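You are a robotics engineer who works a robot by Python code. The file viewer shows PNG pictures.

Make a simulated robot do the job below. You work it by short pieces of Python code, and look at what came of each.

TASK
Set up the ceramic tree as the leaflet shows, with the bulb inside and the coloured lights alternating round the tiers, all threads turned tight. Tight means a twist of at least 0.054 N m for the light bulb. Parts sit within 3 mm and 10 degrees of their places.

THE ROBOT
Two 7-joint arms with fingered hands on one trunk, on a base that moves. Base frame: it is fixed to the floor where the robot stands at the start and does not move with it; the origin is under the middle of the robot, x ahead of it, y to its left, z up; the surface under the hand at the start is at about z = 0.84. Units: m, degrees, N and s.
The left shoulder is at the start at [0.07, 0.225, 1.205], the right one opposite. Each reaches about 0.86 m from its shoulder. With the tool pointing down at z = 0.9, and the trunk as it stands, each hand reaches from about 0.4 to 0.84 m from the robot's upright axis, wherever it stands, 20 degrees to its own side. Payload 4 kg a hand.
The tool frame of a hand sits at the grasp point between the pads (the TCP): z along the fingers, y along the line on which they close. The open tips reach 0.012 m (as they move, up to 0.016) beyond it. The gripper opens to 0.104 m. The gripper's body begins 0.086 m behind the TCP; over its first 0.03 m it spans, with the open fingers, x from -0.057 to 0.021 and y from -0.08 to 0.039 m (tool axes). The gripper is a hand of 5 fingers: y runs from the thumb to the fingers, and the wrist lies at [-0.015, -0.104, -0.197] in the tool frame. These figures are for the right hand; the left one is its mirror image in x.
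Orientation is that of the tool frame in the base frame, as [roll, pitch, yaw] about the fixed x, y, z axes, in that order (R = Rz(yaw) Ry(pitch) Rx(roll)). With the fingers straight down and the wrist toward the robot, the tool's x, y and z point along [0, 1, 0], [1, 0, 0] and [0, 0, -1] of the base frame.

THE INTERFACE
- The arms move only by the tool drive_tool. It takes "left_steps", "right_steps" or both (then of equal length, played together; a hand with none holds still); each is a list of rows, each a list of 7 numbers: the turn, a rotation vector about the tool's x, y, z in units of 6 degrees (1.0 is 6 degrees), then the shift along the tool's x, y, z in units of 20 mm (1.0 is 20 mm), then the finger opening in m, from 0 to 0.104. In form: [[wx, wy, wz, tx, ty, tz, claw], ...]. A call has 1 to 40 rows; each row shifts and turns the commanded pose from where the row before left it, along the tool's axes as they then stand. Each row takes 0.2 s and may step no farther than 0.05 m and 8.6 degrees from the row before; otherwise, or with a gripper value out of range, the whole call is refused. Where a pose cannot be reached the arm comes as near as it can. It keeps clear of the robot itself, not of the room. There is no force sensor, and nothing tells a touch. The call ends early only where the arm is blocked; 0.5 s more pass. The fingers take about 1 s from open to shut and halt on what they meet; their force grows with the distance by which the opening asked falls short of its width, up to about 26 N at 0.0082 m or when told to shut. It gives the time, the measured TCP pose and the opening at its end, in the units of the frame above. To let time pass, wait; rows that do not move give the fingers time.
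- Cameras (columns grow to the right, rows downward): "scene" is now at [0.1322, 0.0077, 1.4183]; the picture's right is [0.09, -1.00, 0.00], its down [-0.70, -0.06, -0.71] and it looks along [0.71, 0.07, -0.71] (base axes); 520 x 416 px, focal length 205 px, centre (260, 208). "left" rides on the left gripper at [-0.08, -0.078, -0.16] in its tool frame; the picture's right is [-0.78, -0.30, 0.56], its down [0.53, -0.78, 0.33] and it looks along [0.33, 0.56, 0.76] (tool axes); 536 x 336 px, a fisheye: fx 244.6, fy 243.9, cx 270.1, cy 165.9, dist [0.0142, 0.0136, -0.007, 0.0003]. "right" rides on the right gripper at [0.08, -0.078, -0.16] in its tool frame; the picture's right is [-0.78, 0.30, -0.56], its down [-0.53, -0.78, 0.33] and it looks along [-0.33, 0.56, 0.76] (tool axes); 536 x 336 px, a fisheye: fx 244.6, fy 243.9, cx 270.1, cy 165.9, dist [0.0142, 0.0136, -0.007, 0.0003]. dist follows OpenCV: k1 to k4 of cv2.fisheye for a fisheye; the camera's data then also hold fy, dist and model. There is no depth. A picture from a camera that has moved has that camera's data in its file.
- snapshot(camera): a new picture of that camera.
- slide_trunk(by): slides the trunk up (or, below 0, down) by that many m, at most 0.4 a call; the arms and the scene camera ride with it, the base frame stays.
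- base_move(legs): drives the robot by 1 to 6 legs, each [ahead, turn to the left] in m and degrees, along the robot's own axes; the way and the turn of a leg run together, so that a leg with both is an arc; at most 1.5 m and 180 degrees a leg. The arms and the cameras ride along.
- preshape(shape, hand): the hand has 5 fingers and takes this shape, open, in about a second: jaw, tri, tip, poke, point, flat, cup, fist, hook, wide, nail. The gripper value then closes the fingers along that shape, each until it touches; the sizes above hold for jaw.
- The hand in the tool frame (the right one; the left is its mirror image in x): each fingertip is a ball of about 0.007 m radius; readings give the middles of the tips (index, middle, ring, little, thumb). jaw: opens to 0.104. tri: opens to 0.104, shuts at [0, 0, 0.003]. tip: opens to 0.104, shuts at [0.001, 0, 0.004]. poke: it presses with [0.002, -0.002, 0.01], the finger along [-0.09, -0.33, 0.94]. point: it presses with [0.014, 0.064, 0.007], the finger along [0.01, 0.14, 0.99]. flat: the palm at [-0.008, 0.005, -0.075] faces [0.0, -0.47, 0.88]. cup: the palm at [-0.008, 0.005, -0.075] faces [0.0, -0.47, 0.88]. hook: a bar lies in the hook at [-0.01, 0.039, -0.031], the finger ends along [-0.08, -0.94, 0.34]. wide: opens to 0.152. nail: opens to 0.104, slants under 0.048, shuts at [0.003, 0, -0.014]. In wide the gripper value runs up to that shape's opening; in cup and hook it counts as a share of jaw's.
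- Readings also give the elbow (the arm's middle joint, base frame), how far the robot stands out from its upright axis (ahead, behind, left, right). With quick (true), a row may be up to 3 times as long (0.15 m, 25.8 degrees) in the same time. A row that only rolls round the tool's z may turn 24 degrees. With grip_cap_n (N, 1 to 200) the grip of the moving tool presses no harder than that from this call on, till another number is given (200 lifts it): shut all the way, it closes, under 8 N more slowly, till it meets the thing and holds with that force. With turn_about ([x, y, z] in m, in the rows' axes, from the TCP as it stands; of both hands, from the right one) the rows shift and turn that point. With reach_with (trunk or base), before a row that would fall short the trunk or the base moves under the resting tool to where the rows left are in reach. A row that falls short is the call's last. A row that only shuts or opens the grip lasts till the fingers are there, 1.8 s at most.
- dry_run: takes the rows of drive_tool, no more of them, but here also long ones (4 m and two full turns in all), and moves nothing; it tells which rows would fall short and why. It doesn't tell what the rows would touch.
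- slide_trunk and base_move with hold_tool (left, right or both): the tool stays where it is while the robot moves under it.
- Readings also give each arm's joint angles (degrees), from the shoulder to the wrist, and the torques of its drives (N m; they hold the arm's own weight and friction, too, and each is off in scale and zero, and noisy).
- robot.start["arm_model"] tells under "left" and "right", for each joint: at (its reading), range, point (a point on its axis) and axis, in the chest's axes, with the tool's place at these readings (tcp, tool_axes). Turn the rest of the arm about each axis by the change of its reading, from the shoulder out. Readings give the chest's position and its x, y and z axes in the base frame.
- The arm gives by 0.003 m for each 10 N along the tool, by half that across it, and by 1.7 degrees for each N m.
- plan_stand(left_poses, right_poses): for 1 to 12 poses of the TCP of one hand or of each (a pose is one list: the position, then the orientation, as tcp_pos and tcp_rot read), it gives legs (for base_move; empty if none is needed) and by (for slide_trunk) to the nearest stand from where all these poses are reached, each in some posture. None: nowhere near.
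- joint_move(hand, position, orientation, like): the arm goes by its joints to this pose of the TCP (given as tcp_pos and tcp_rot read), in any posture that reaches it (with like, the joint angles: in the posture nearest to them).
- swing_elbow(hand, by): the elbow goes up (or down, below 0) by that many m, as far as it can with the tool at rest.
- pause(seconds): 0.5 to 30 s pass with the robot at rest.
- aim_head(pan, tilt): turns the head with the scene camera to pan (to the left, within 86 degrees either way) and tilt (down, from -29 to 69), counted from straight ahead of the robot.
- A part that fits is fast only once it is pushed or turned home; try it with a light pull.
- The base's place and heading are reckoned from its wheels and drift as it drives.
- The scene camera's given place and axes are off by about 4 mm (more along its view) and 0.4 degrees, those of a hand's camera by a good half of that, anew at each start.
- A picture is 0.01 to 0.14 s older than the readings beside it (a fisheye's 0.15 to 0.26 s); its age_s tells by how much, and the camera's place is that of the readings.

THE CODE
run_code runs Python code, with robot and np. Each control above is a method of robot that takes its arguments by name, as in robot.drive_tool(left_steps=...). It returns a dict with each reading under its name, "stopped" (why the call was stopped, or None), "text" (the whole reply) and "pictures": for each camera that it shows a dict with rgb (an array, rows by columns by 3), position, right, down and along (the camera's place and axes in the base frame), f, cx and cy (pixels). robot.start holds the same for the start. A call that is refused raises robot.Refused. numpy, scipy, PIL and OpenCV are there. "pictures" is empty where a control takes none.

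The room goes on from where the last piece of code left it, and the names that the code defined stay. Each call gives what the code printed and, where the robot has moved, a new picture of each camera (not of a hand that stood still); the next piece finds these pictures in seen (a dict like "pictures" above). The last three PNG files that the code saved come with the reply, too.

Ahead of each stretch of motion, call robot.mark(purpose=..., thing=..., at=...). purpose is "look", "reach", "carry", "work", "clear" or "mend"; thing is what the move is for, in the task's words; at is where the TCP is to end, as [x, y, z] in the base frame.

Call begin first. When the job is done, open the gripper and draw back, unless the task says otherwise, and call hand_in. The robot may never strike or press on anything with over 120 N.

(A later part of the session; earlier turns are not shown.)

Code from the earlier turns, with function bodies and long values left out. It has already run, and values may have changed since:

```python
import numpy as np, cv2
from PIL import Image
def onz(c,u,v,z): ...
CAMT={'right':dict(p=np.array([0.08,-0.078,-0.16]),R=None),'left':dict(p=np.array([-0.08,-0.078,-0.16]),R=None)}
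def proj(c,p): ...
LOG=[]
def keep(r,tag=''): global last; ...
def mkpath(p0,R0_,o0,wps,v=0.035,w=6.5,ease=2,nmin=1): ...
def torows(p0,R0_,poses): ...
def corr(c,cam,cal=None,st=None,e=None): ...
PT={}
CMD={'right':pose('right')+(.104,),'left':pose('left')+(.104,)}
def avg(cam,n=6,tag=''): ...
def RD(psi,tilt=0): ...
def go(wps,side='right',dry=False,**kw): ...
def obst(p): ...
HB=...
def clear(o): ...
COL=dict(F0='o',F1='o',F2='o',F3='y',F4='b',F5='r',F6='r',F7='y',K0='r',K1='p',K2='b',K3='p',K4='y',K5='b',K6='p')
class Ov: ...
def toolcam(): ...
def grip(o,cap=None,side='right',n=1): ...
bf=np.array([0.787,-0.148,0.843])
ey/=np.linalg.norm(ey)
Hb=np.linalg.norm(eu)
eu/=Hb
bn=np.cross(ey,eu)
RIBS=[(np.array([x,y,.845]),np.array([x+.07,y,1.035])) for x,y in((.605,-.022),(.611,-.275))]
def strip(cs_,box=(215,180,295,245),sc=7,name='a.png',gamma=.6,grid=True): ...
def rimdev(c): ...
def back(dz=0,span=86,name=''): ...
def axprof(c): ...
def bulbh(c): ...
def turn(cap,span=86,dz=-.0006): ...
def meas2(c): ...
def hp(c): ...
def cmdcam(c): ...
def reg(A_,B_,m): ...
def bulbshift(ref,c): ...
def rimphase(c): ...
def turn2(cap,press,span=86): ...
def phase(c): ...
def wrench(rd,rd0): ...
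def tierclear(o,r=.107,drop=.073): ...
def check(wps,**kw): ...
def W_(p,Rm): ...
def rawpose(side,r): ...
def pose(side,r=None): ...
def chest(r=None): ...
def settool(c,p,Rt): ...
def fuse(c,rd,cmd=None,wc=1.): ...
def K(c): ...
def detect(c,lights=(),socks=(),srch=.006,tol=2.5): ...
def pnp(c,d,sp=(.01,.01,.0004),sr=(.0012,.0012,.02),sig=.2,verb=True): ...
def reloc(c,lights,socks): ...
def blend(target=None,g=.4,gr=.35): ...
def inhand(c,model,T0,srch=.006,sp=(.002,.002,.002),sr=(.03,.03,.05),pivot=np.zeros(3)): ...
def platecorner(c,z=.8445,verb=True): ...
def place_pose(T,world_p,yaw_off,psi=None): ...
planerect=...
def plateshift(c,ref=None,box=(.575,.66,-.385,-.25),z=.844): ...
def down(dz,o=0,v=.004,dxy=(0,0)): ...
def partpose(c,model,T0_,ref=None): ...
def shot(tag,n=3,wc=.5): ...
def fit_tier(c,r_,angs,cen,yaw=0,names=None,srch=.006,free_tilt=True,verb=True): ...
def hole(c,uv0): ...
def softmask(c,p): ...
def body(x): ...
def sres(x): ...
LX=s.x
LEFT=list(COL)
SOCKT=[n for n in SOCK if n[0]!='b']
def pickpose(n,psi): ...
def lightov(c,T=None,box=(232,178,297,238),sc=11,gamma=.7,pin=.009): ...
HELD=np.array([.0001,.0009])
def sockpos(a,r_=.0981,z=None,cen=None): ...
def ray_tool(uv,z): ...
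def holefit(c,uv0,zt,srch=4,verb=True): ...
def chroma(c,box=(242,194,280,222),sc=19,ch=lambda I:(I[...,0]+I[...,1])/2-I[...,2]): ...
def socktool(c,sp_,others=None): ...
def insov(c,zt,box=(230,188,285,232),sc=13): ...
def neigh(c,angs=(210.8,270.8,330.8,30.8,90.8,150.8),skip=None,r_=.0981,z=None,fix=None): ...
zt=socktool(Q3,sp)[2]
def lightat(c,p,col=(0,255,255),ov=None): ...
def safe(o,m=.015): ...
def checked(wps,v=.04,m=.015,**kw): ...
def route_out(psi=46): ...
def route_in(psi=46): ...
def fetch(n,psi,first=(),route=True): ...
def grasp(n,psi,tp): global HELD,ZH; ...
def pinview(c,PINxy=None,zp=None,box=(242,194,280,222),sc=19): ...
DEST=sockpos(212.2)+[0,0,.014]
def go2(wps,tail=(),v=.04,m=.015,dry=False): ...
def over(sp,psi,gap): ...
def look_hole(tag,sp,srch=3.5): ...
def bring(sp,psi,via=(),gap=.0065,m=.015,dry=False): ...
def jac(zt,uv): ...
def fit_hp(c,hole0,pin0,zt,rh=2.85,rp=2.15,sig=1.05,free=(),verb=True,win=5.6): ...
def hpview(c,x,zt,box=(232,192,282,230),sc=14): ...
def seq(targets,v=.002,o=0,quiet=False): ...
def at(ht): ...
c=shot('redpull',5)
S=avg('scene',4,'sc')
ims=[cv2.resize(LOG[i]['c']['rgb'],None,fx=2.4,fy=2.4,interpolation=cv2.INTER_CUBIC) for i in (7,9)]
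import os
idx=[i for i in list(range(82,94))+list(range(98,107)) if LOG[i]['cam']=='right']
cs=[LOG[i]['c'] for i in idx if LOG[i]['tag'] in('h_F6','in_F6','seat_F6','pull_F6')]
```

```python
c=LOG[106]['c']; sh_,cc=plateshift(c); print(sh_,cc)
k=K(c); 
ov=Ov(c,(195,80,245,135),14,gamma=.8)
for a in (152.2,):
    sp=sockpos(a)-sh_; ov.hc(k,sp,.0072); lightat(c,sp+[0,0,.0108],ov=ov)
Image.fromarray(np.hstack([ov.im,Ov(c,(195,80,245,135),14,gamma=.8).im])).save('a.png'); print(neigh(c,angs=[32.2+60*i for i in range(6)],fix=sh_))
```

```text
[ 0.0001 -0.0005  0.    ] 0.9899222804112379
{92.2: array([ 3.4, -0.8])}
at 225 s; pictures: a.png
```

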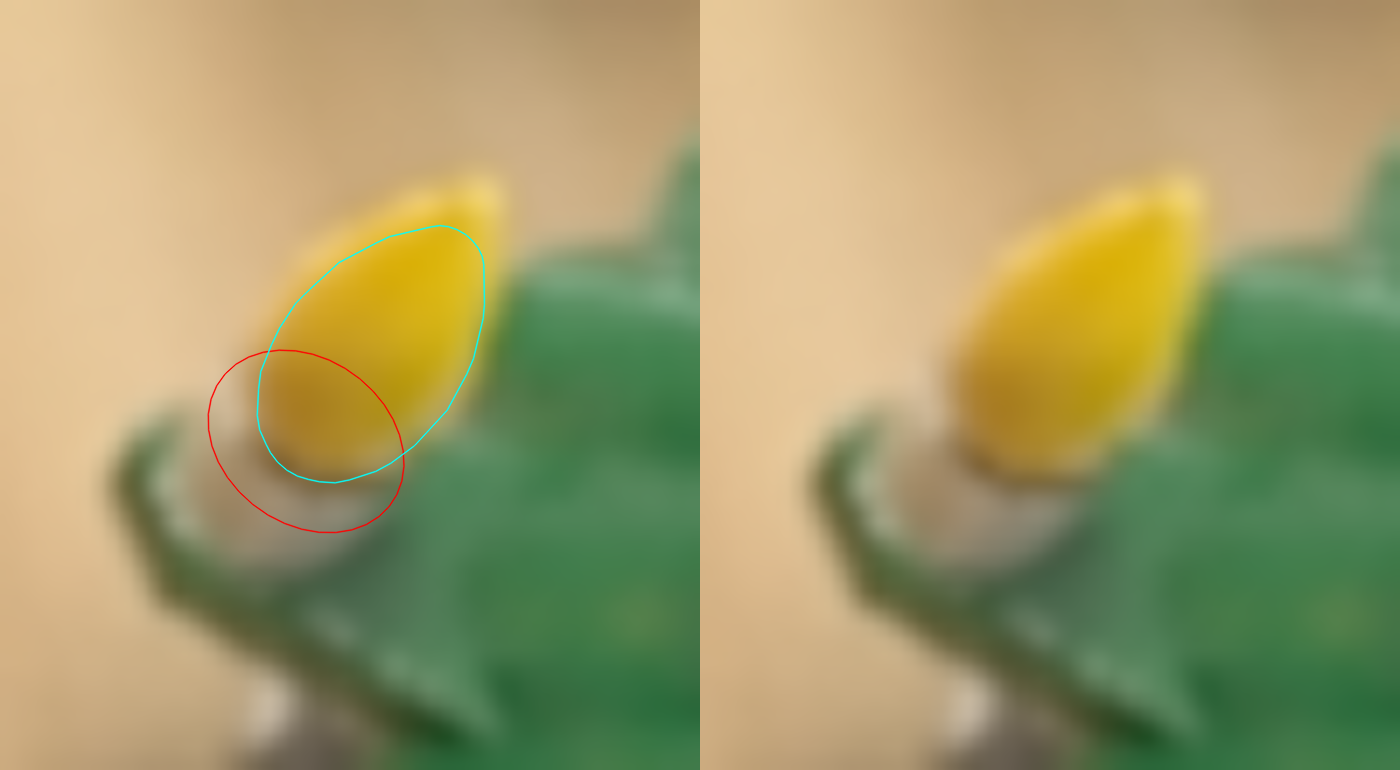

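```python
robot.mark(purpose='work',thing='red light',at=[float(x) for x in CMD['right'][0]+[0,0,-.008]])
rd0=dict(last)
seq([CMD['right'][0]+[0,0,-.008]]); c=shot('seat2_F6',4); print(wrench(last,rd0)[0],last['right_opening'])
strip([LOG[102]['c'],LOG[104]['c'],c],box=(230,180,295,235),sc=7,grid=False); print(neigh(c,angs=[32.2+60*i for i in range(6)],fix=plateshift(c)[0]))
```

```text
t 226.5  pos [ 0.638  -0.5586  0.913 ] err [1.2 1.3 0.5]
[ 1.  -0.2 -3.5] 0.005
{92.2: array([3.2, 0.5])}
at 227 s; pictures: scene, right, a.png
```

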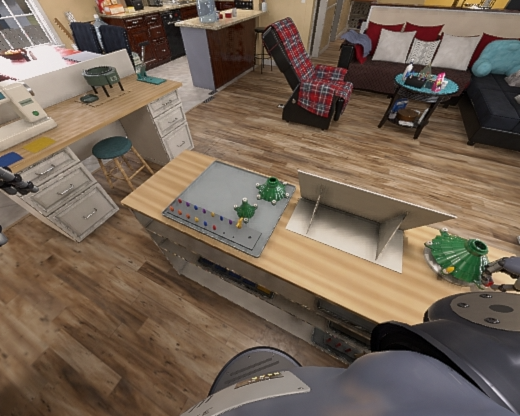

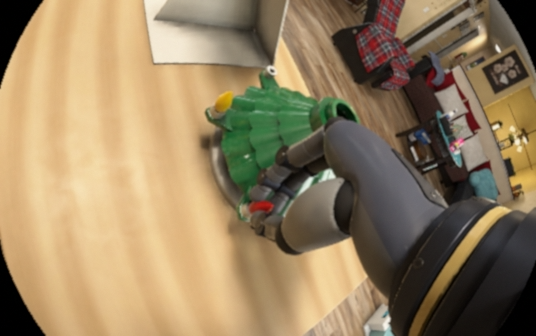

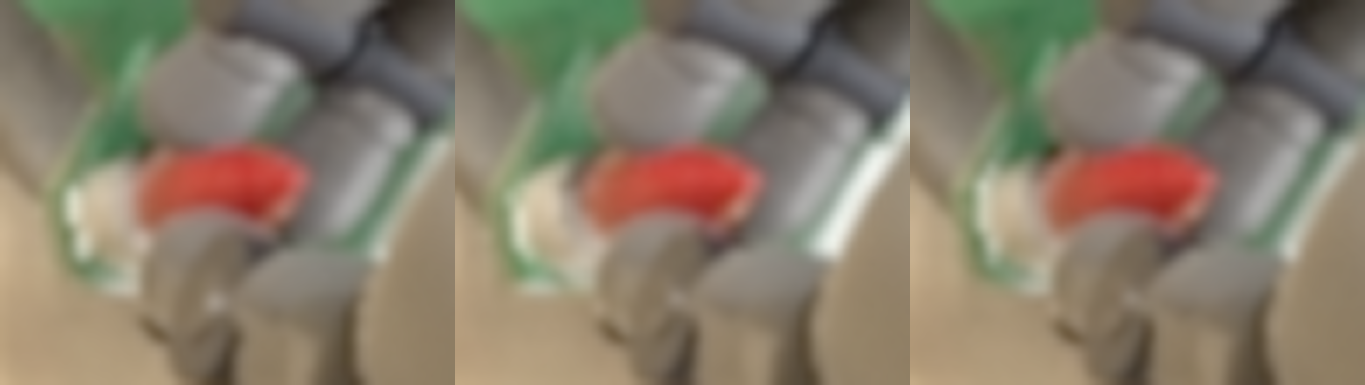

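```python
def release(name,up=.045,side=(0,0),o=.022):
    p,Rr,_=CMD['right']; robot.mark(purpose='clear',thing=name,at=[float(x) for x in p+[side[0],side[1],up]])
    poses=[(p+[0,0,.001],Rr,o),(p+[0,0,.002],Rr,o),(p+[0,0,.003],Rr,o)]
    poses+=mkpath(poses[-1][0],Rr,o,[(p+[0,0,.022],Rr,o),(p+[side[0],side[1],up],Rr,o)],.015)
    r=keep(robot.drive_tool(right_steps=torows(p,Rr,poses))); CMD['right']=poses[-1]; print('t',r['time'],r['stopped'] or '',pose('right')[0],r['right_opening'])
    return shot('done',5)
c=release('red light',side=(-.01,.005)); sh_,cc=plateshift(c); print(sh_,cc,neigh(c,angs=[32.2+60*i for i in range(6)],fix=sh_))
k=K(c); sp=sockpos(212.2)-sh_; u,v=proj(k,sp).round().astype(int); box=(u-20,v-25,u+30,v+20)
ov=Ov(c,box,14,gamma=.8); ov.hc(k,sp,.0072); lightat(c,sp+[0,0,.0108],ov=ov)
Image.fromarray(np.hstack([ov.im,Ov(c,box,14,gamma=.8).im])).save('a.png')
```

```text
t 228.8  [ 0.6273 -0.5551  0.9562] 0.0238
[0.0003 0.0003 0.    ] 0.9939960026004373 {92.2: array([ 2.1, -1.1])}
at 229 s; pictures: scene, right, a.png
```

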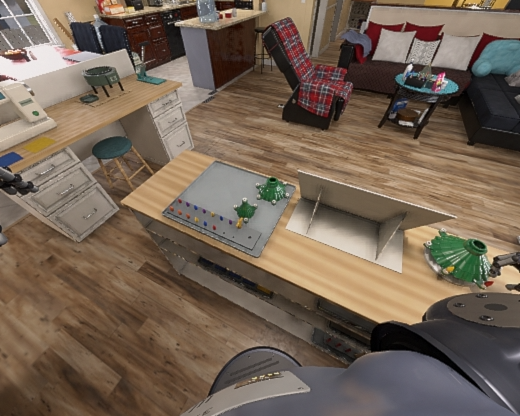

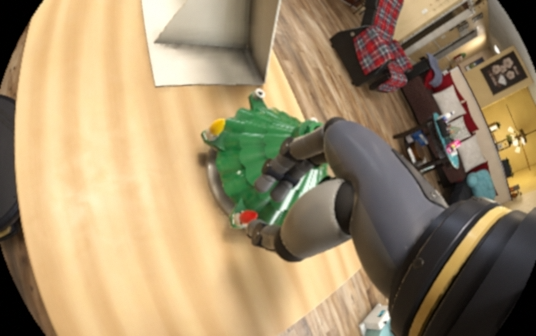

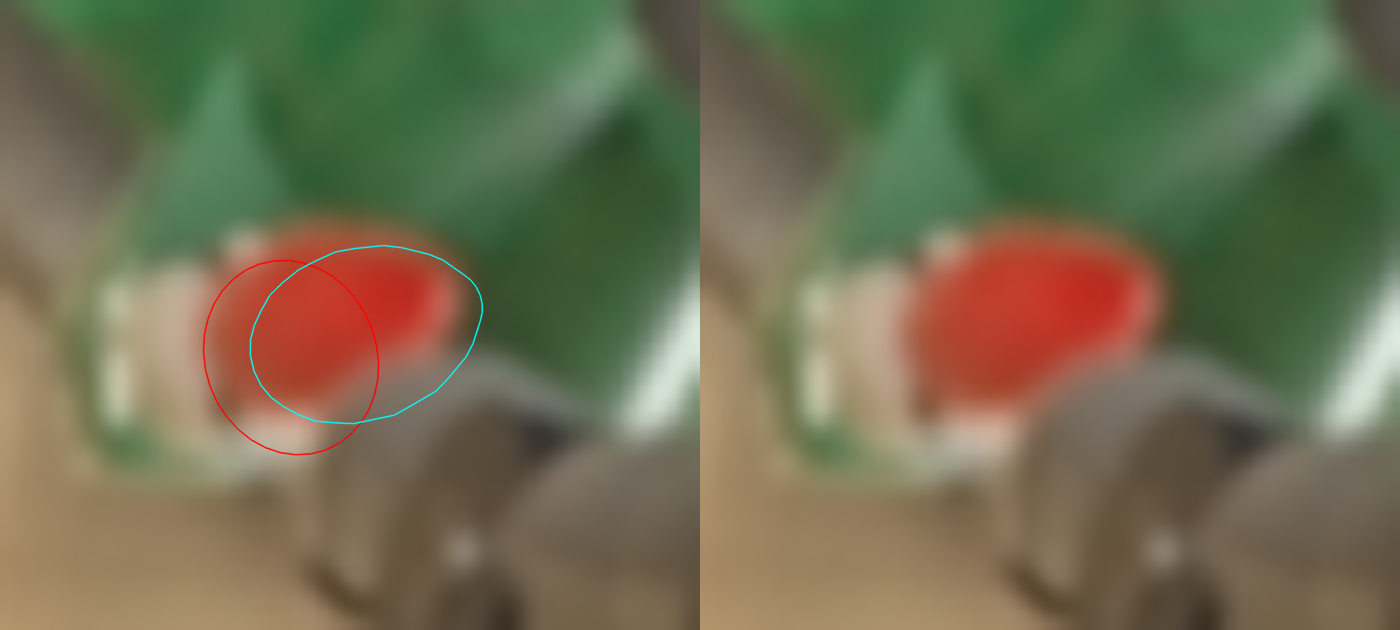

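```python
LOFF=np.array([-.0006,.001,.002]); NAME=dict(r='red',y='yellow',o='orange',b='blue',p='purple')
def grasp(n,psi,tp,cap=5):
    global HELD,ZH
    pg,Rg=pickpose(n,psi); blend(tp,.6,.4)
    go([(pg,Rg,.02)],v=.012); c=shot('open'+n,3); tp=pnp(c,detect(c,LEFT,SOCKT),sp=(.01,.01,.0005)); e=tp[1].T@(PT[n]-tp[0]); print(n,'in tool',(e*1e3).round(1))
    if np.abs(e-LOFF).max()>.0017:
        go([(CMD['right'][0]+Rg@(e-LOFF),Rg,.02)],v=.002,ease=0); c=shot('open'+n,3); tp=pnp(c,detect(c,LEFT,SOCKT),sp=(.01,.01,.0005)); e=tp[1].T@(PT[n]-tp[0]); print(n,'in tool',(e*1e3).round(1))
    LEFT.remove(n); grip(0,cap=cap); c1=shot('closed'+n,3); tp=pnp(c1,detect(c1,LEFT,SOCKT),sp=(.01,.01,.0005),verb=False); e2=tp[1].T@(PT[n]-tp[0]); print('   closed: in tool',(e2*1e3).round(1))
    HELD=(e[:2]+e2[:2])/2; ZH=(e[2]+e2[2])/2
    robot.mark(purpose='carry',thing=NAME[COL[n]]+' light',at=[float(x) for x in DEST])
    go([(CMD['right'][0]+[0,0,.034],Rg,0)],v=.013); c2=shot('lift'+n,8); return c,c1,c2
AZ=31.0
DEST=sockpos(AZ+60)+[0,0,.013]
c,tp=fetch('F5',60,first=[([.58,-.49,.975],RD(45),.022)])
```

```text
26 rows every row is in reach | elb 126 fore 117 wr 90 cam 166 hand 31 | err 0 32:97 11:127 -135:-106 76:137 20:47 -55:46 35:95 step 11
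t 235.0 stopped None pos [0.4557 0.3002 0.8946] err mm [-0.1  0.3  0.3] deg [-0.1  0.1 -0.1] open 0.0238 q [78.5, 13.1, -112.7, 77.1, 42.6, -46.5, 77.0]
pnp n 8 d mm [ 0.4 -1.3 -0.1] deg [-0.02  0.01  0.04] rms px 0.14
F5 in tool [ 0.1  1.9 26.7]
at 235 s; pictures: scene, right
```

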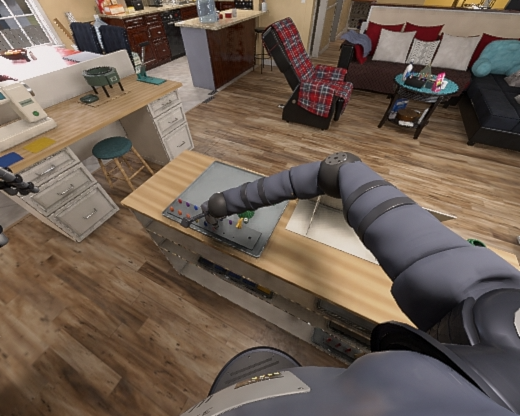

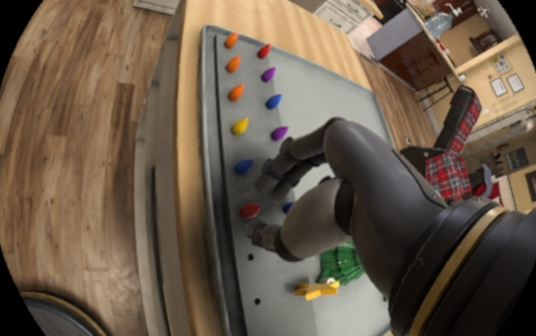

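```python
c0,c1,c2=grasp('F5',60,tp); print(HELD*1e3,ZH*1e3,last['right_opening'])
strip([c0,c1,c2],box=(230,180,295,235),sc=7,grid=False); Image.fromarray(pinview(c2)).save('b.png')
```

```text
t 236.5 stopped None pos [0.4553 0.302  0.8714] err mm [-0.5  2.1  1.1] deg [-0.1  0.1 -0.1] open 0.0212 q [75.5, 11.9, -112.8, 73.5, 40.7, -44.6, 77.0]
pnp n 8 d mm [ 2.1 -0.9 -0.6] deg [-0.04  0.03  0.27] rms px 0.23
F5 in tool [ 0.8 -1.1  2.5]
t 237.3 stopped None pos [0.4538 0.2993 0.8709] err mm [0.3 0.6 1.1] deg [-0.1 -0.  -0.1] open 0.0216 q [75.4, 12.1, -112.8, 74.1, 40.1, -45.0, 77.5]
pnp n 8 d mm [ 1.8  0.6 -0.1] deg [-0.01 -0.    0.14] rms px 0.21
F5 in tool [-0.8  0.8  2.3]
t 238.8 open 0.0083 tips [[9.1, 9.0, 3.8], [-9.1, 8.4, 3.5], [0.3, -12.0, 2.0]] 
   closed: in tool [-0.5  1.6  2. ]
t 240.3 stopped None pos [0.453  0.2995 0.9034] err mm [-0.5  0.8 -0.4] deg [0.  0.  0.4] open 0.0074 q [79.8, 13.6, -112.6, 78.7, 43.5, -47.1, 76.6]
[-0.6102  1.1922] 2.1447752612392073 0.0074
at 240 s; pictures: scene, right, a.png, b.png
```

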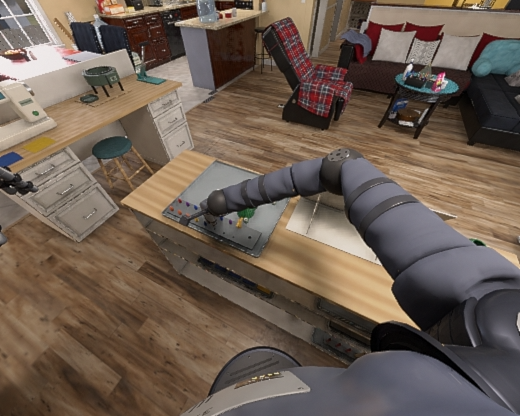

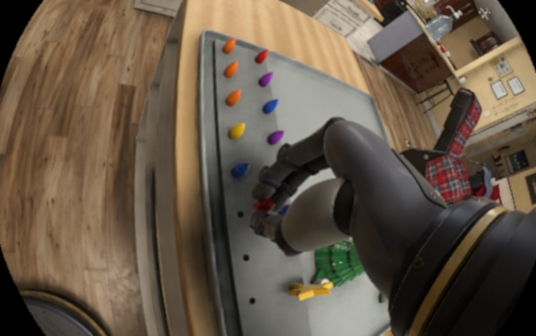

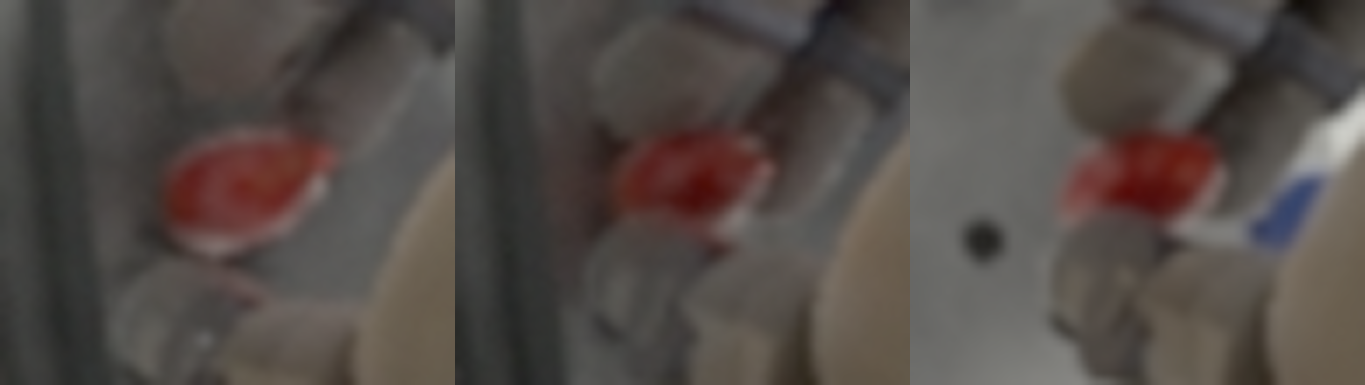

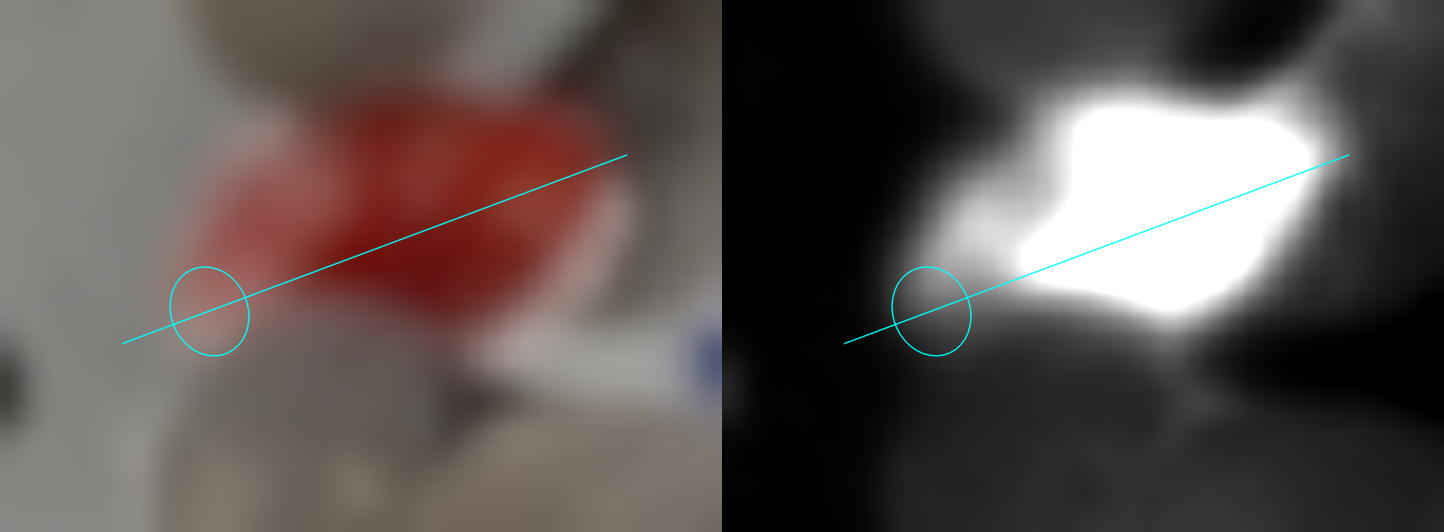

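```python
PIN=HELD.copy(); sp=sockpos(AZ+60)
for psi in (30,45,60,75):
    print(psi); o=bring(sp,psi,via=[([.60,-.44,.975],RD((46+psi)/2),0),([.685,-.425,.968],RD(psi),0)],dry=True); print({k:round(v*1e3) for k,v in clear(o[-1]).items()},o[-1]['q'].round())
print(HB)
```

```text
30
30 rows every row is in reach | elb 109 fore 55 wr 33 cam -12 hand 18 | err 0 6:88 15:127 -126:-71 81:137 21:52 -59:21 30:90 step 10
{'up': 283, 'elb': 268, 'fore': 55, 'wr': 33, 'cam': -6, 'hand': 19} [  8. 106. -72.  85.  45.  15.  64.]
45
30 rows every row is in reach | elb 109 fore 75 wr 47 cam 11 hand 14 | err 0 1:88 15:126 -126:-67 78:137 21:51 -59:30 29:90 step 13
{'up': 269, 'elb': 254, 'fore': 75, 'wr': 47, 'cam': 14, 'hand': 20} [  1. 104. -67.  78.  31.  28.  67.]
60
30 rows every row is in reach | elb 109 fore 89 wr 59 cam 36 hand 4 | err 0 -3:88 15:126 -126:-62 69:137 18:51 -59:42 28:90 step 16
{'up': 251, 'elb': 236, 'fore': 89, 'wr': 59, 'cam': 38, 'hand': 10} [ -3. 101. -62.  69.  18.  41.  67.]
75
30 rows every row is in reach | elb 109 fore 97 wr 68 cam 60 hand -2 | err 0 -4:88 15:125 -126:-55 60:137 4:50 -59:54 29:90 step 19
{'up': 230, 'elb': 215, 'fore': 97, 'wr': 68, 'cam': 61, 'hand': -2} [ -4.  96. -55.  60.   4.  53.  65.]
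[[-0.058 -0.06  -0.129]
 [-0.058 -0.06  -0.06 ]
 [-0.058  0.    -0.129]
 [-0.058  0.    -0.06 ]
 [-0.058  0.05  -0.129]
 [-0.058  0.05  -0.06 ]
 [ 0.024 -0.06  -0.129]
 [ 0.024 -0.06  -0.06 ]
 [ 0.024  0.    -0.129]
 [ 0.024  0.    -0.06 ]
 [ 0.024  0.05  -0.129]
 [ 0.024  0.05  -0.06 ]
 [-0.04  -0.03   0.011]
 [-0.04   0.03   0.011]
 [ 0.015 -0.03   0.011]
 [ 0.015  0.03   0.011]]
at 240 s; pictures: scene
```

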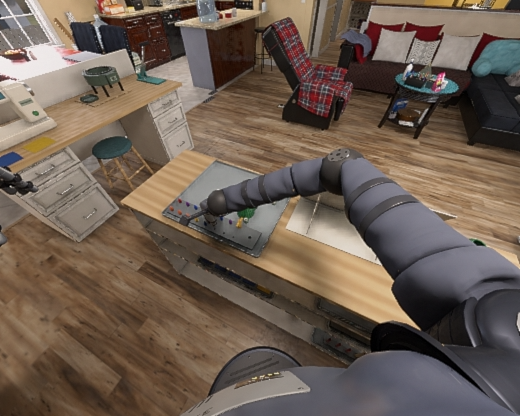

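```python
tc=toolcam(); c=LOG[106]['c']; box=(235,105,375,255); ov=Ov(c,box,7,gamma=.6)
for y in np.arange(-.02,.061,.01): ov.line(tc,[np.array([.012,y,z]) for z in np.linspace(-.09,.01,12)],(255,0,0) if abs(y-.04)<1e-6 else (0,255,255) if abs(y)<1e-6 else (0,160,0))
for z in np.arange(-.08,.011,.02): ov.line(tc,[np.array([.012,y,z]) for y in np.linspace(-.02,.06,9)],(0,255,255) if abs(z)<1e-6 else (0,160,0))
Image.fromarray(ov.im).save('a.png')
print(RIBS)
```

```text
[(array([ 0.605, -0.022,  0.845]), array([ 0.675, -0.022,  1.035])), (array([ 0.611, -0.275,  0.845]), array([ 0.681, -0.275,  1.035]))]
at 240 s; pictures: a.png
```

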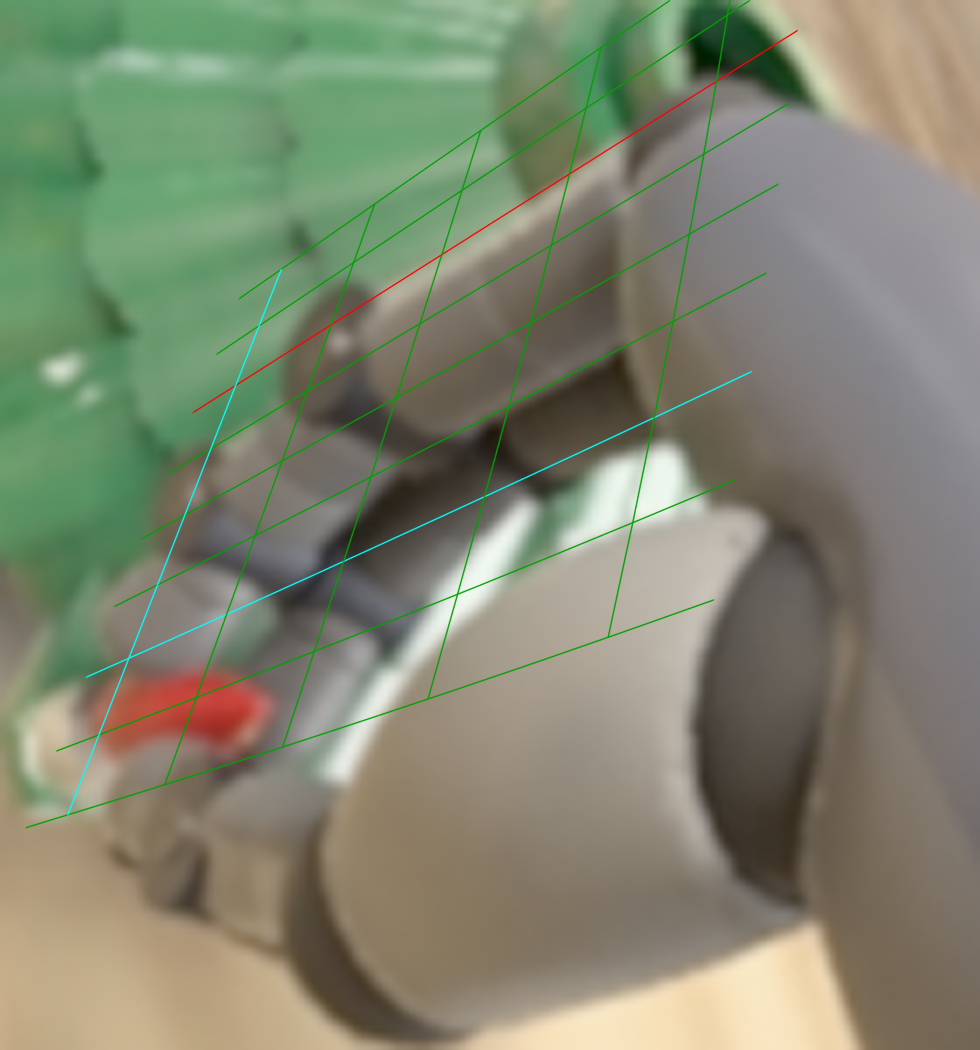

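```python
HS=np.array([[.009,.009,.004,.007],[.010,.02,-.004,.008],[.012,.031,-.022,.009],[.012,.03,-.045,.010],[.012,.028,-.07,.012],
 [-.009,.008,.004,.007],[-.009,.02,-.004,.008],[-.008,.033,-.022,.009],[-.008,.031,-.045,.010],[-.008,.028,-.072,.012],
 [-.028,.018,-.022,.010],[-.027,-.002,-.04,.009],[-.028,.025,-.05,.010],[-.028,.025,-.074,.012],[-.046,.012,-.034,.010],[-.041,-.004,-.048,.009],[-.046,.018,-.08,.012],
 [0,-.012,.003,.007],[0,-.022,-.011,.009],[0,-.03,-.03,.011],[0,-.037,-.052,.014],[.003,-.035,-.09,.019],
 [.005,.0,-.11,.02],[-.038,.0,-.11,.02],[.004,-.035,-.13,.024],[-.034,-.035,-.13,.024]])
def handpts(p,Rr,o=0):
    H=HS.copy(); d=max(o-.008,0)/2; w=np.clip((H[:,2]+.07)/.07,0,1); H[:10,1]+=d*w[:10]; H[17:22,1]-=d*w[17:22]; return H[:,:3]@Rr.T+p,H[:,3]
def clear(o):
    pts=o['pts']; P_,r_=handpts(o['p'],o['R'],.022)
    return dict(up=obst(np.linspace(pts[1],pts[3],6)).min()-.06,elb=obst(pts[3])[0]-.075,fore=obst(np.linspace(pts[3],pts[5],8)).min()-.055,wr=obst(pts[5:7]).min()-.06,
       cam=obst(o['p']+o['R']@CAMT['right']['p'])[0]-.04,hand=(obst(P_)-r_).min())
via=[([.60,-.44,.975],RD(49),0),([.69,-.43,.966],RD(52),0)]
o=bring(sp,52,via=via,dry=True); print({k:round(v*1e3) for k,v in clear(o[-1]).items()})
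bring(sp,52,via=via,m=.006)
c=shot('h_F5',6); S=avg('scene',4,'h_F5'); sh_,cc=plateshift(c); print(sh_,cc)
zt=socktool(c,sp)[2]; print('gap',(zt-ZH-.0195)*1e3,'pred',proj(toolcam(),socktool(c,sp-sh_)),'pin',proj(toolcam(),np.r_[PIN,ZH+.0195]))
strip([c],box=(225,190,285,240),sc=14,gamma=.75,grid=False)
```

```text
30 rows every row is in reach | elb 109 fore 84 wr 53 cam 22 hand 1 | err 0 -1:88 15:126 -126:-65 74:137 21:52 -59:36 28:90 step 15
{'up': 261, 'elb': 246, 'fore': 84, 'wr': 53, 'cam': 25, 'hand': 1}
30 rows every row is in reach | elb 109 fore 84 wr 53 cam 22 hand 1 | err 0 -1:88 15:126 -126:-65 74:137 21:52 -59:36 28:90 step 15
Traceback (most recent call last):
  File "code111", line 14, in <module>
    bring(sp,52,via=via,m=.006)
    ~~~~~^^^^^^^^^^^^^^^^^^^^^^
  File "code92", line 23, in bring
    return go2([(CMD['right'][0]+[.012,-.07,.04],RD(54),0)]+route_in()+list(via)+[(pa+[0,0,.024],Ra,0)],[((pa,Ra,0),.006)],m=m,dry=dry)
  File "code92", line 11, in go2
    assert txt.startswith('every row') and min(min(clear(x).values()) for x in o if x['err']<.01)>m, 'path not safe'
           ^^^^^^^^^^^^^^^^^^^^^^^^^^^^^^^^^^^^^^^^^^^^^^^^^^^^^^^^^^^^^^^^^^^^^^^^^^^^^^^^^^^^^^^^
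AssertionError: path not safe
at 240 s; pictures: scene
```

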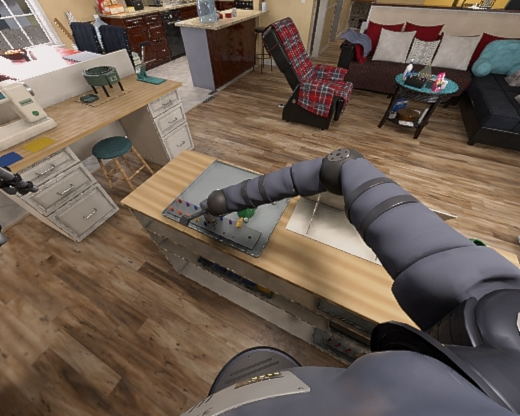

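```python
print(bf,ey,eu,bn,Hb)
ids=[i for i,l in enumerate(LOG) if l['tag'] in('done','done1','big_set','redpull') and l['cam']=='right']; print(ids)
ims=[]
for i in ids:
    c_=LOG[i]['c']; k=K(c_); ov=Ov(c_,(140,0,330,130),4,gamma=1.)
    for w,col in((.215,(255,0,0)),(.205,(0,255,0))):
        ov.line(k,[bf-ey*w*np.sign(ey[1])+eu*t for t in np.linspace(0,Hb,20)],col)
    ims.append(ov.im)
Image.fromarray(np.vstack([np.hstack(ims[:2]),np.hstack(ims[2:4])])).save('a.png')
```

```text
[ 0.787 -0.148  0.843] [-0.025   0.9997  0.    ] [-0.5    -0.0065  0.866 ] [0.8657 0.0216 0.5   ] 0.3060032679564061
[74, 93, 106, 109]
at 240 s; pictures: a.png
```

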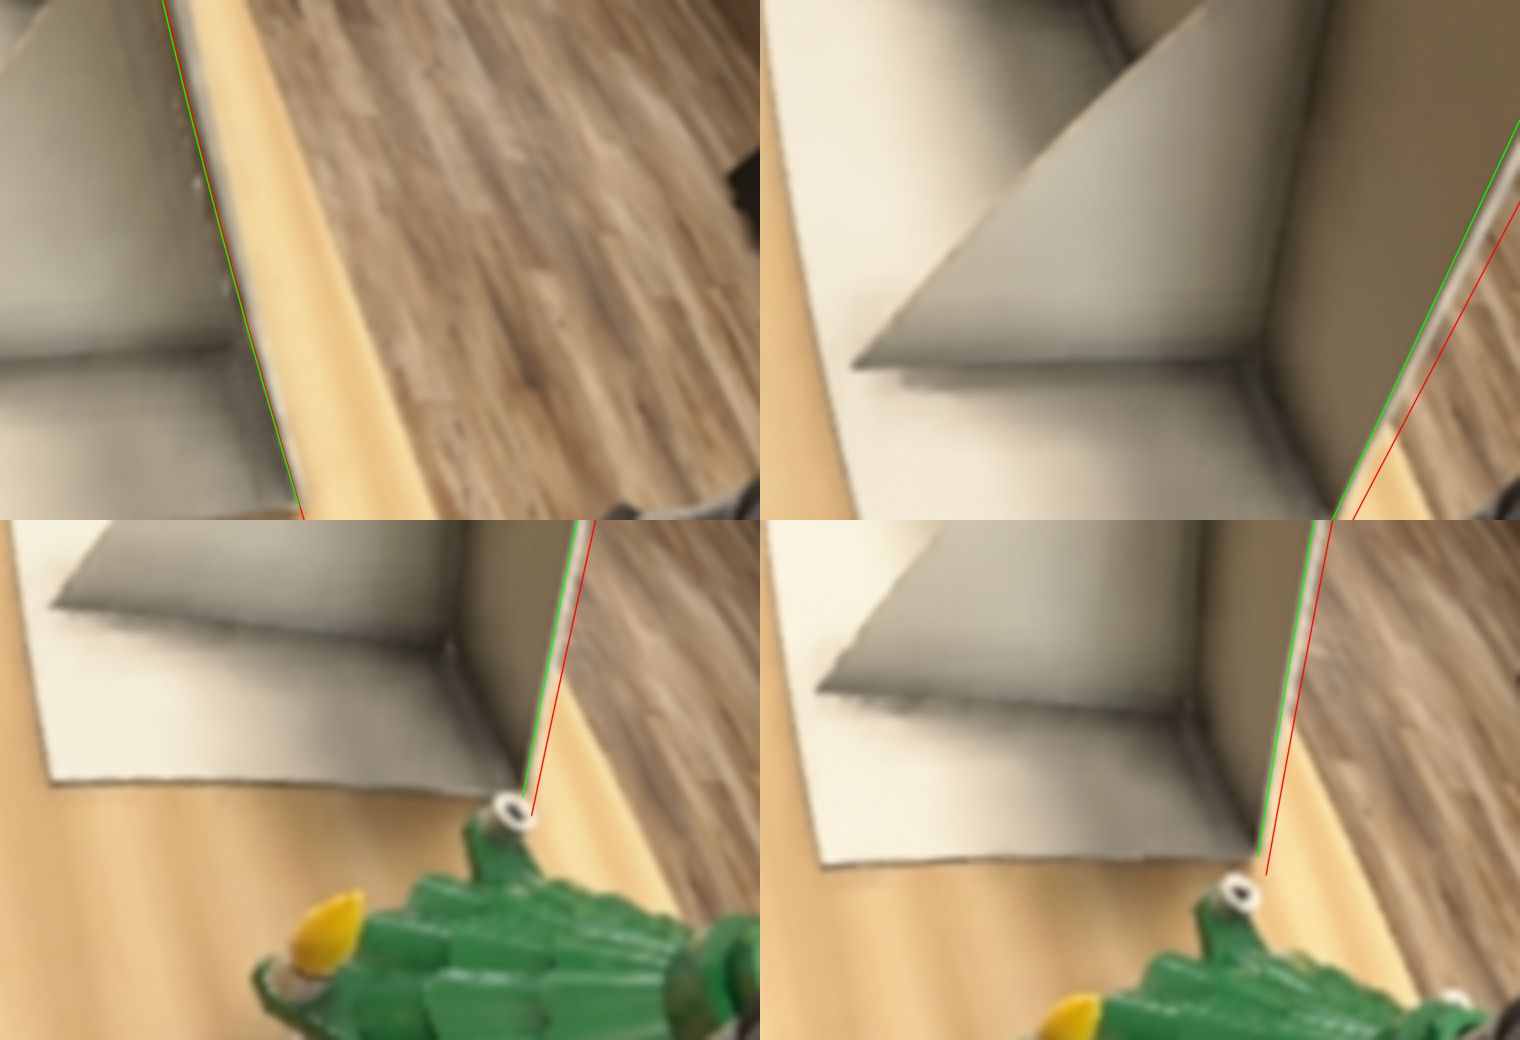

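```python
def boarddist(p):
    q=p-bf; l=np.stack([np.abs(q@ey-.004)-.211,np.abs(q@eu-Hb/2)-Hb/2,np.abs(q@bn-.002)-.004],-1)
    return np.linalg.norm(np.maximum(l,0),axis=-1)+np.minimum(l.max(-1),0)
bring(sp,52,via=via,m=.006)
c=shot('h_F5',6); S=avg('scene',4,'h_F5'); sh_,cc=plateshift(c); print(sh_,cc)
zt=socktool(c,sp)[2]; print('gap',(zt-ZH-.0195)*1e3,'pred',proj(toolcam(),socktool(c,sp-sh_)),'pin',proj(toolcam(),np.r_[PIN,ZH+.0195]))
strip([c],box=(225,190,285,240),sc=14,gamma=.75,grid=False)
```

```text
30 rows every row is in reach | elb 109 fore 91 wr 60 cam 30 hand 9 | err 0 -1:88 15:126 -126:-65 74:137 21:52 -59:36 28:90 step 15
t 246.7  pos [ 0.7221 -0.41    0.9282] err [ 2.9  0.5 -0.2] q [7.1, 102.0, -70.2, 73.4, 19.5, 33.3, 70.8]
[0.0001 0.0011 0.    ] 0.9620786575731805
gap 5.996225226388093 pred [246.971  214.1684] pin [252.5358 209.8873]
at 247 s; pictures: scene, right, a.png
```

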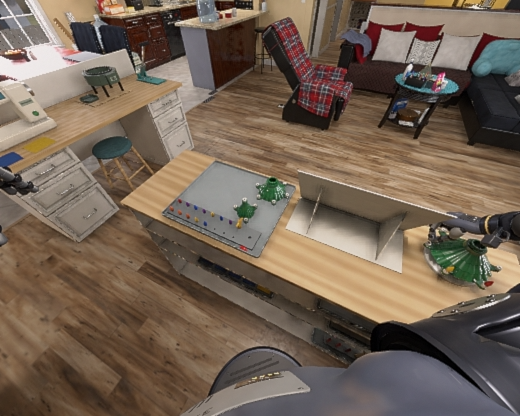

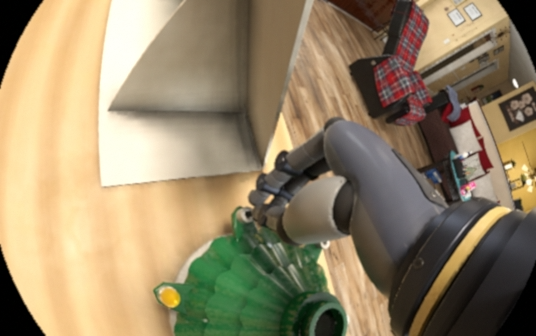

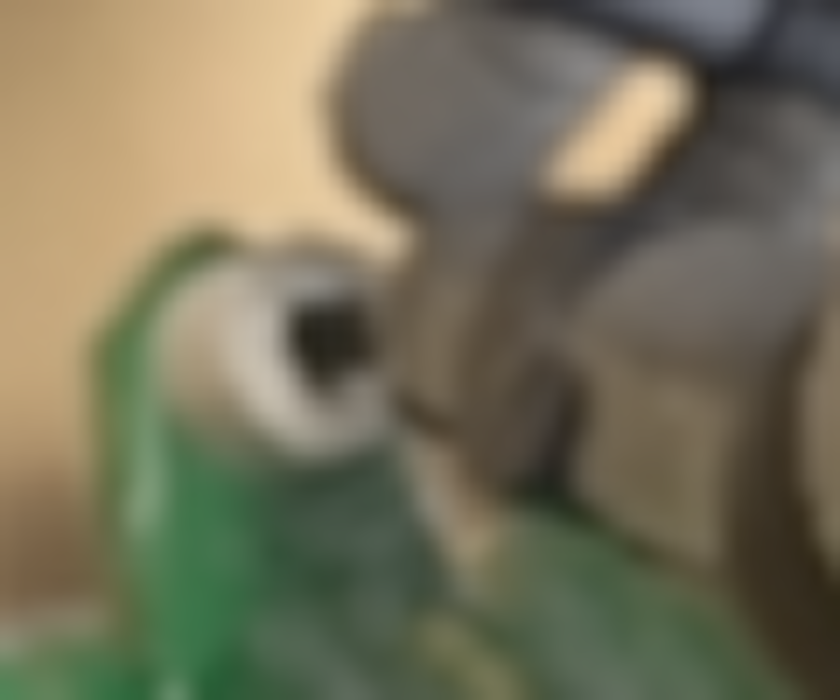

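```python
S=avg('scene',12,'drop'); print(last['right_opening'],np.array(last['right_fingertips'])[[0,1,4]]*1e3)
ks=corr(S,'scene'); 
ov=Ov(S,(205,195,285,265),14,gamma=.8)
for n in PT:
    if n[0] in 'FK': ov.dot(ks,PT[n]-[0,0,.011],(0,255,0),2)
Image.fromarray(ov.im).save('a.png')
print(onz(ks,243,248,.86))
for i,l in enumerate(LOG):
    if l['cam']=='right' and l['tag'][-2:] in('F7','F6','F5') or l['tag'] in('pre1','pre1b'):
        rd=l['c'].get('rd',l['r']); print(i,l['tag'],rd['time'],rd['right_opening'],(np.array(rd['right_fingertips'])[[0,1,4]]*1e3).round(1).tolist())
```

```text
0.0 [[ 9.3  4.2  4.3]
 [-9.2  3.7  4.3]
 [ 0.6 -4.8  2.6]]
[0.4324 0.1606 0.86  ]
76 preF7 185.0 0.0216 [[8.3, 18.1, 4.3], [-7.8, 18.4, 4.3], [0.2, -19.9, 3.7]]
77 openF7 186.3 0.0198 [[8.3, 18.1, 4.3], [-8.6, 16.6, 4.5], [-0.3, -17.5, 3.5]]
78 closedF7 187.4 0.0042 [[8.9, 7.9, 4.0], [-8.2, 9.4, 4.8], [0.4, -11.2, 3.2]]
79 liftF7 188.9 0.0045 [[8.9, 7.9, 4.0], [-9.0, 9.0, 5.1], [0.4, -11.2, 3.2]]
80 pre1 194.3 0.0043 [[8.9, 7.9, 4.0], [-9.0, 9.0, 5.1], [0.4, -11.2, 3.2]]
81 pre1b 195.1 0.003 [[8.9, 7.9, 4.0], [-7.6, 9.3, 4.6], [1.2, -10.7, 3.0]]
94 preF6 209.7 0.0225 [[8.1, 18.1, 3.9], [-9.0, 18.5, 3.6], [0.2, -19.5, 2.7]]
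95 openF6 211.3 0.0207 [[8.8, 16.6, 4.6], [-9.5, 16.4, 4.4], [1.1, -19.2, 2.7]]
96 closedF6 212.8 0.0051 [[9.4, 7.7, 4.1], [-8.7, 6.8, 4.7], [0.6, -11.6, 2.0]]
97 liftF6 214.4 0.005 [[9.4, 7.7, 4.1], [-8.4, 6.7, 4.0], [0.6, -11.6, 2.0]]
98 h_F6 220.5 0.0059 [[8.9, 7.5, 3.8], [-9.0, 5.5, 4.2], [0.3, -12.1, 1.7]]
100 in_F6 222.1 0.006 [[8.9, 7.5, 3.8], [-9.0, 5.5, 4.2], [0.3, -12.1, 1.7]]
102 seat_F6 223.9 0.0062 [[8.9, 7.5, 3.8], [-9.1, 6.2, 3.3], [0.3, -12.1, 1.7]]
104 pull_F6 225.3 0.005 [[9.4, 6.9, 4.5], [-8.7, 5.9, 4.6], [0.3, -11.7, 2.8]]
108 seat2_F6 226.5 0.005 [[8.7, 7.4, 2.5], [-9.6, 6.1, 2.6], [0.3, -11.7, 2.8]]
110 preF5 235.0 0.0238 [[7.8, 18.1, 4.3], [-8.1, 18.4, 2.7], [-0.5, -18.6, 3.5]]
111 openF5 236.5 0.0212 [[8.7, 17.3, 3.8], [-8.8, 17.9, 3.9], [-0.3, -18.6, 3.0]]
112 openF5 237.3 0.0216 [[7.6, 17.3, 4.6], [-8.8, 17.9, 3.9], [-0.3, -18.6, 3.0]]
113 closedF5 238.8 0.0083 [[9.1, 9.0, 3.8], [-9.1, 8.4, 3.5], [0.3, -12.0, 2.0]]
114 liftF5 240.3 0.0074 [[8.0, 9.9, 4.1], [-9.1, 8.4, 3.5], [-0.3, -12.4, 3.8]]
115 h_F5 246.7 0.0 [[9.3, 4.2, 4.3], [-9.2, 3.7, 4.3], [0.6, -4.8, 2.6]]
at 247 s; pictures: a.png
```

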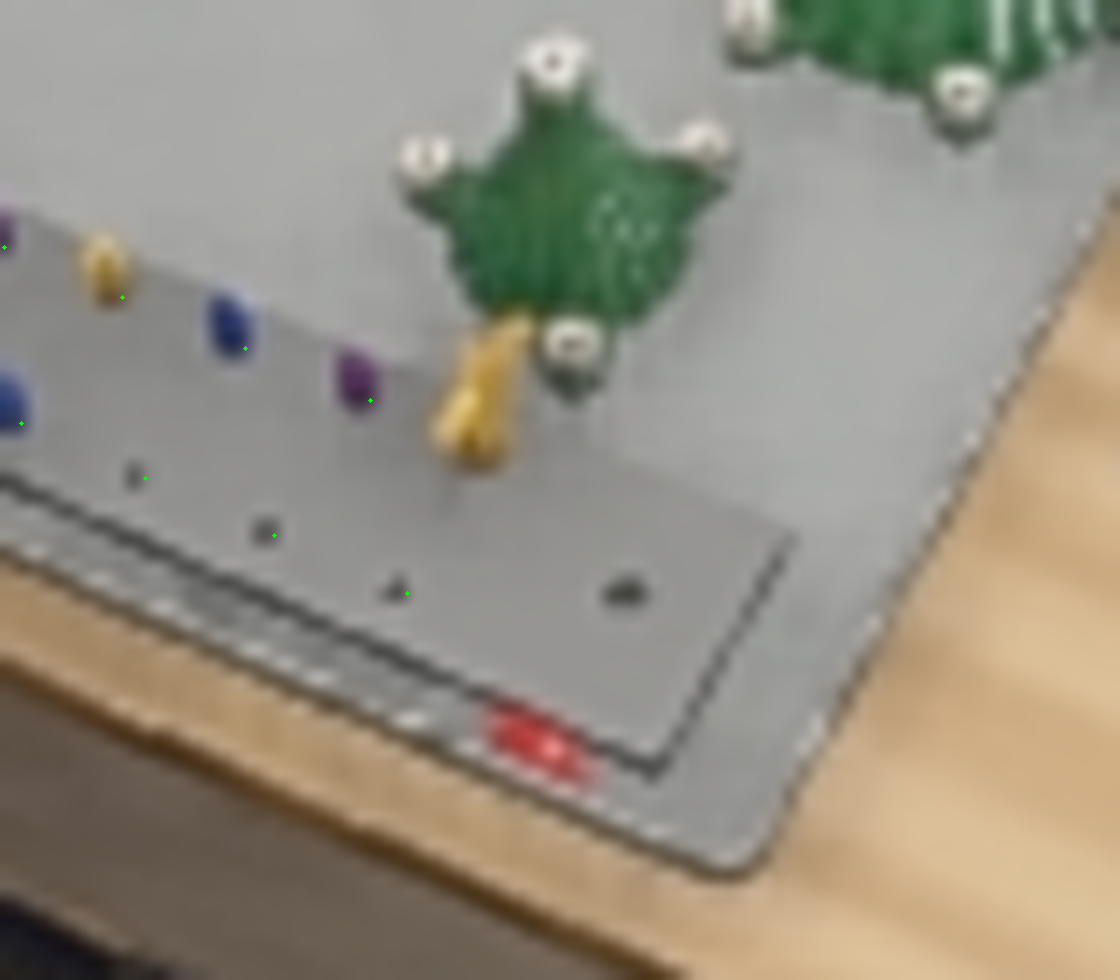

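```python
print(LX)
ims=[]
for i in (76,79,19,114):
    c_=LOG[i]['c']; k=K(c_); print(i,LOG[i]['tag'],k['position'].round(3))
    t=planerect(k if False else c_,.39,.50,.08,.26,.857,5); ims.append(np.clip((t/255.)**.7*255,0,255).astype(np.uint8))
print(ims[0].shape)
Image.fromarray(np.vstack([np.hstack(ims[:2]),np.hstack(ims[2:])])).save('a.png')
```

```text
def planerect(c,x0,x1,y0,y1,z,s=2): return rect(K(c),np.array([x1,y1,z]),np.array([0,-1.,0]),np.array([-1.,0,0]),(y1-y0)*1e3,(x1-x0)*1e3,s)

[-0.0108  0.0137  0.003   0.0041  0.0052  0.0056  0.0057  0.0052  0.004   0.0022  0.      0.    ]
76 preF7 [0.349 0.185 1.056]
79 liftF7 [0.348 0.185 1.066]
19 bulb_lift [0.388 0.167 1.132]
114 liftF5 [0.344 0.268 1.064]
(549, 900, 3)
at 247 s; pictures: a.png
```

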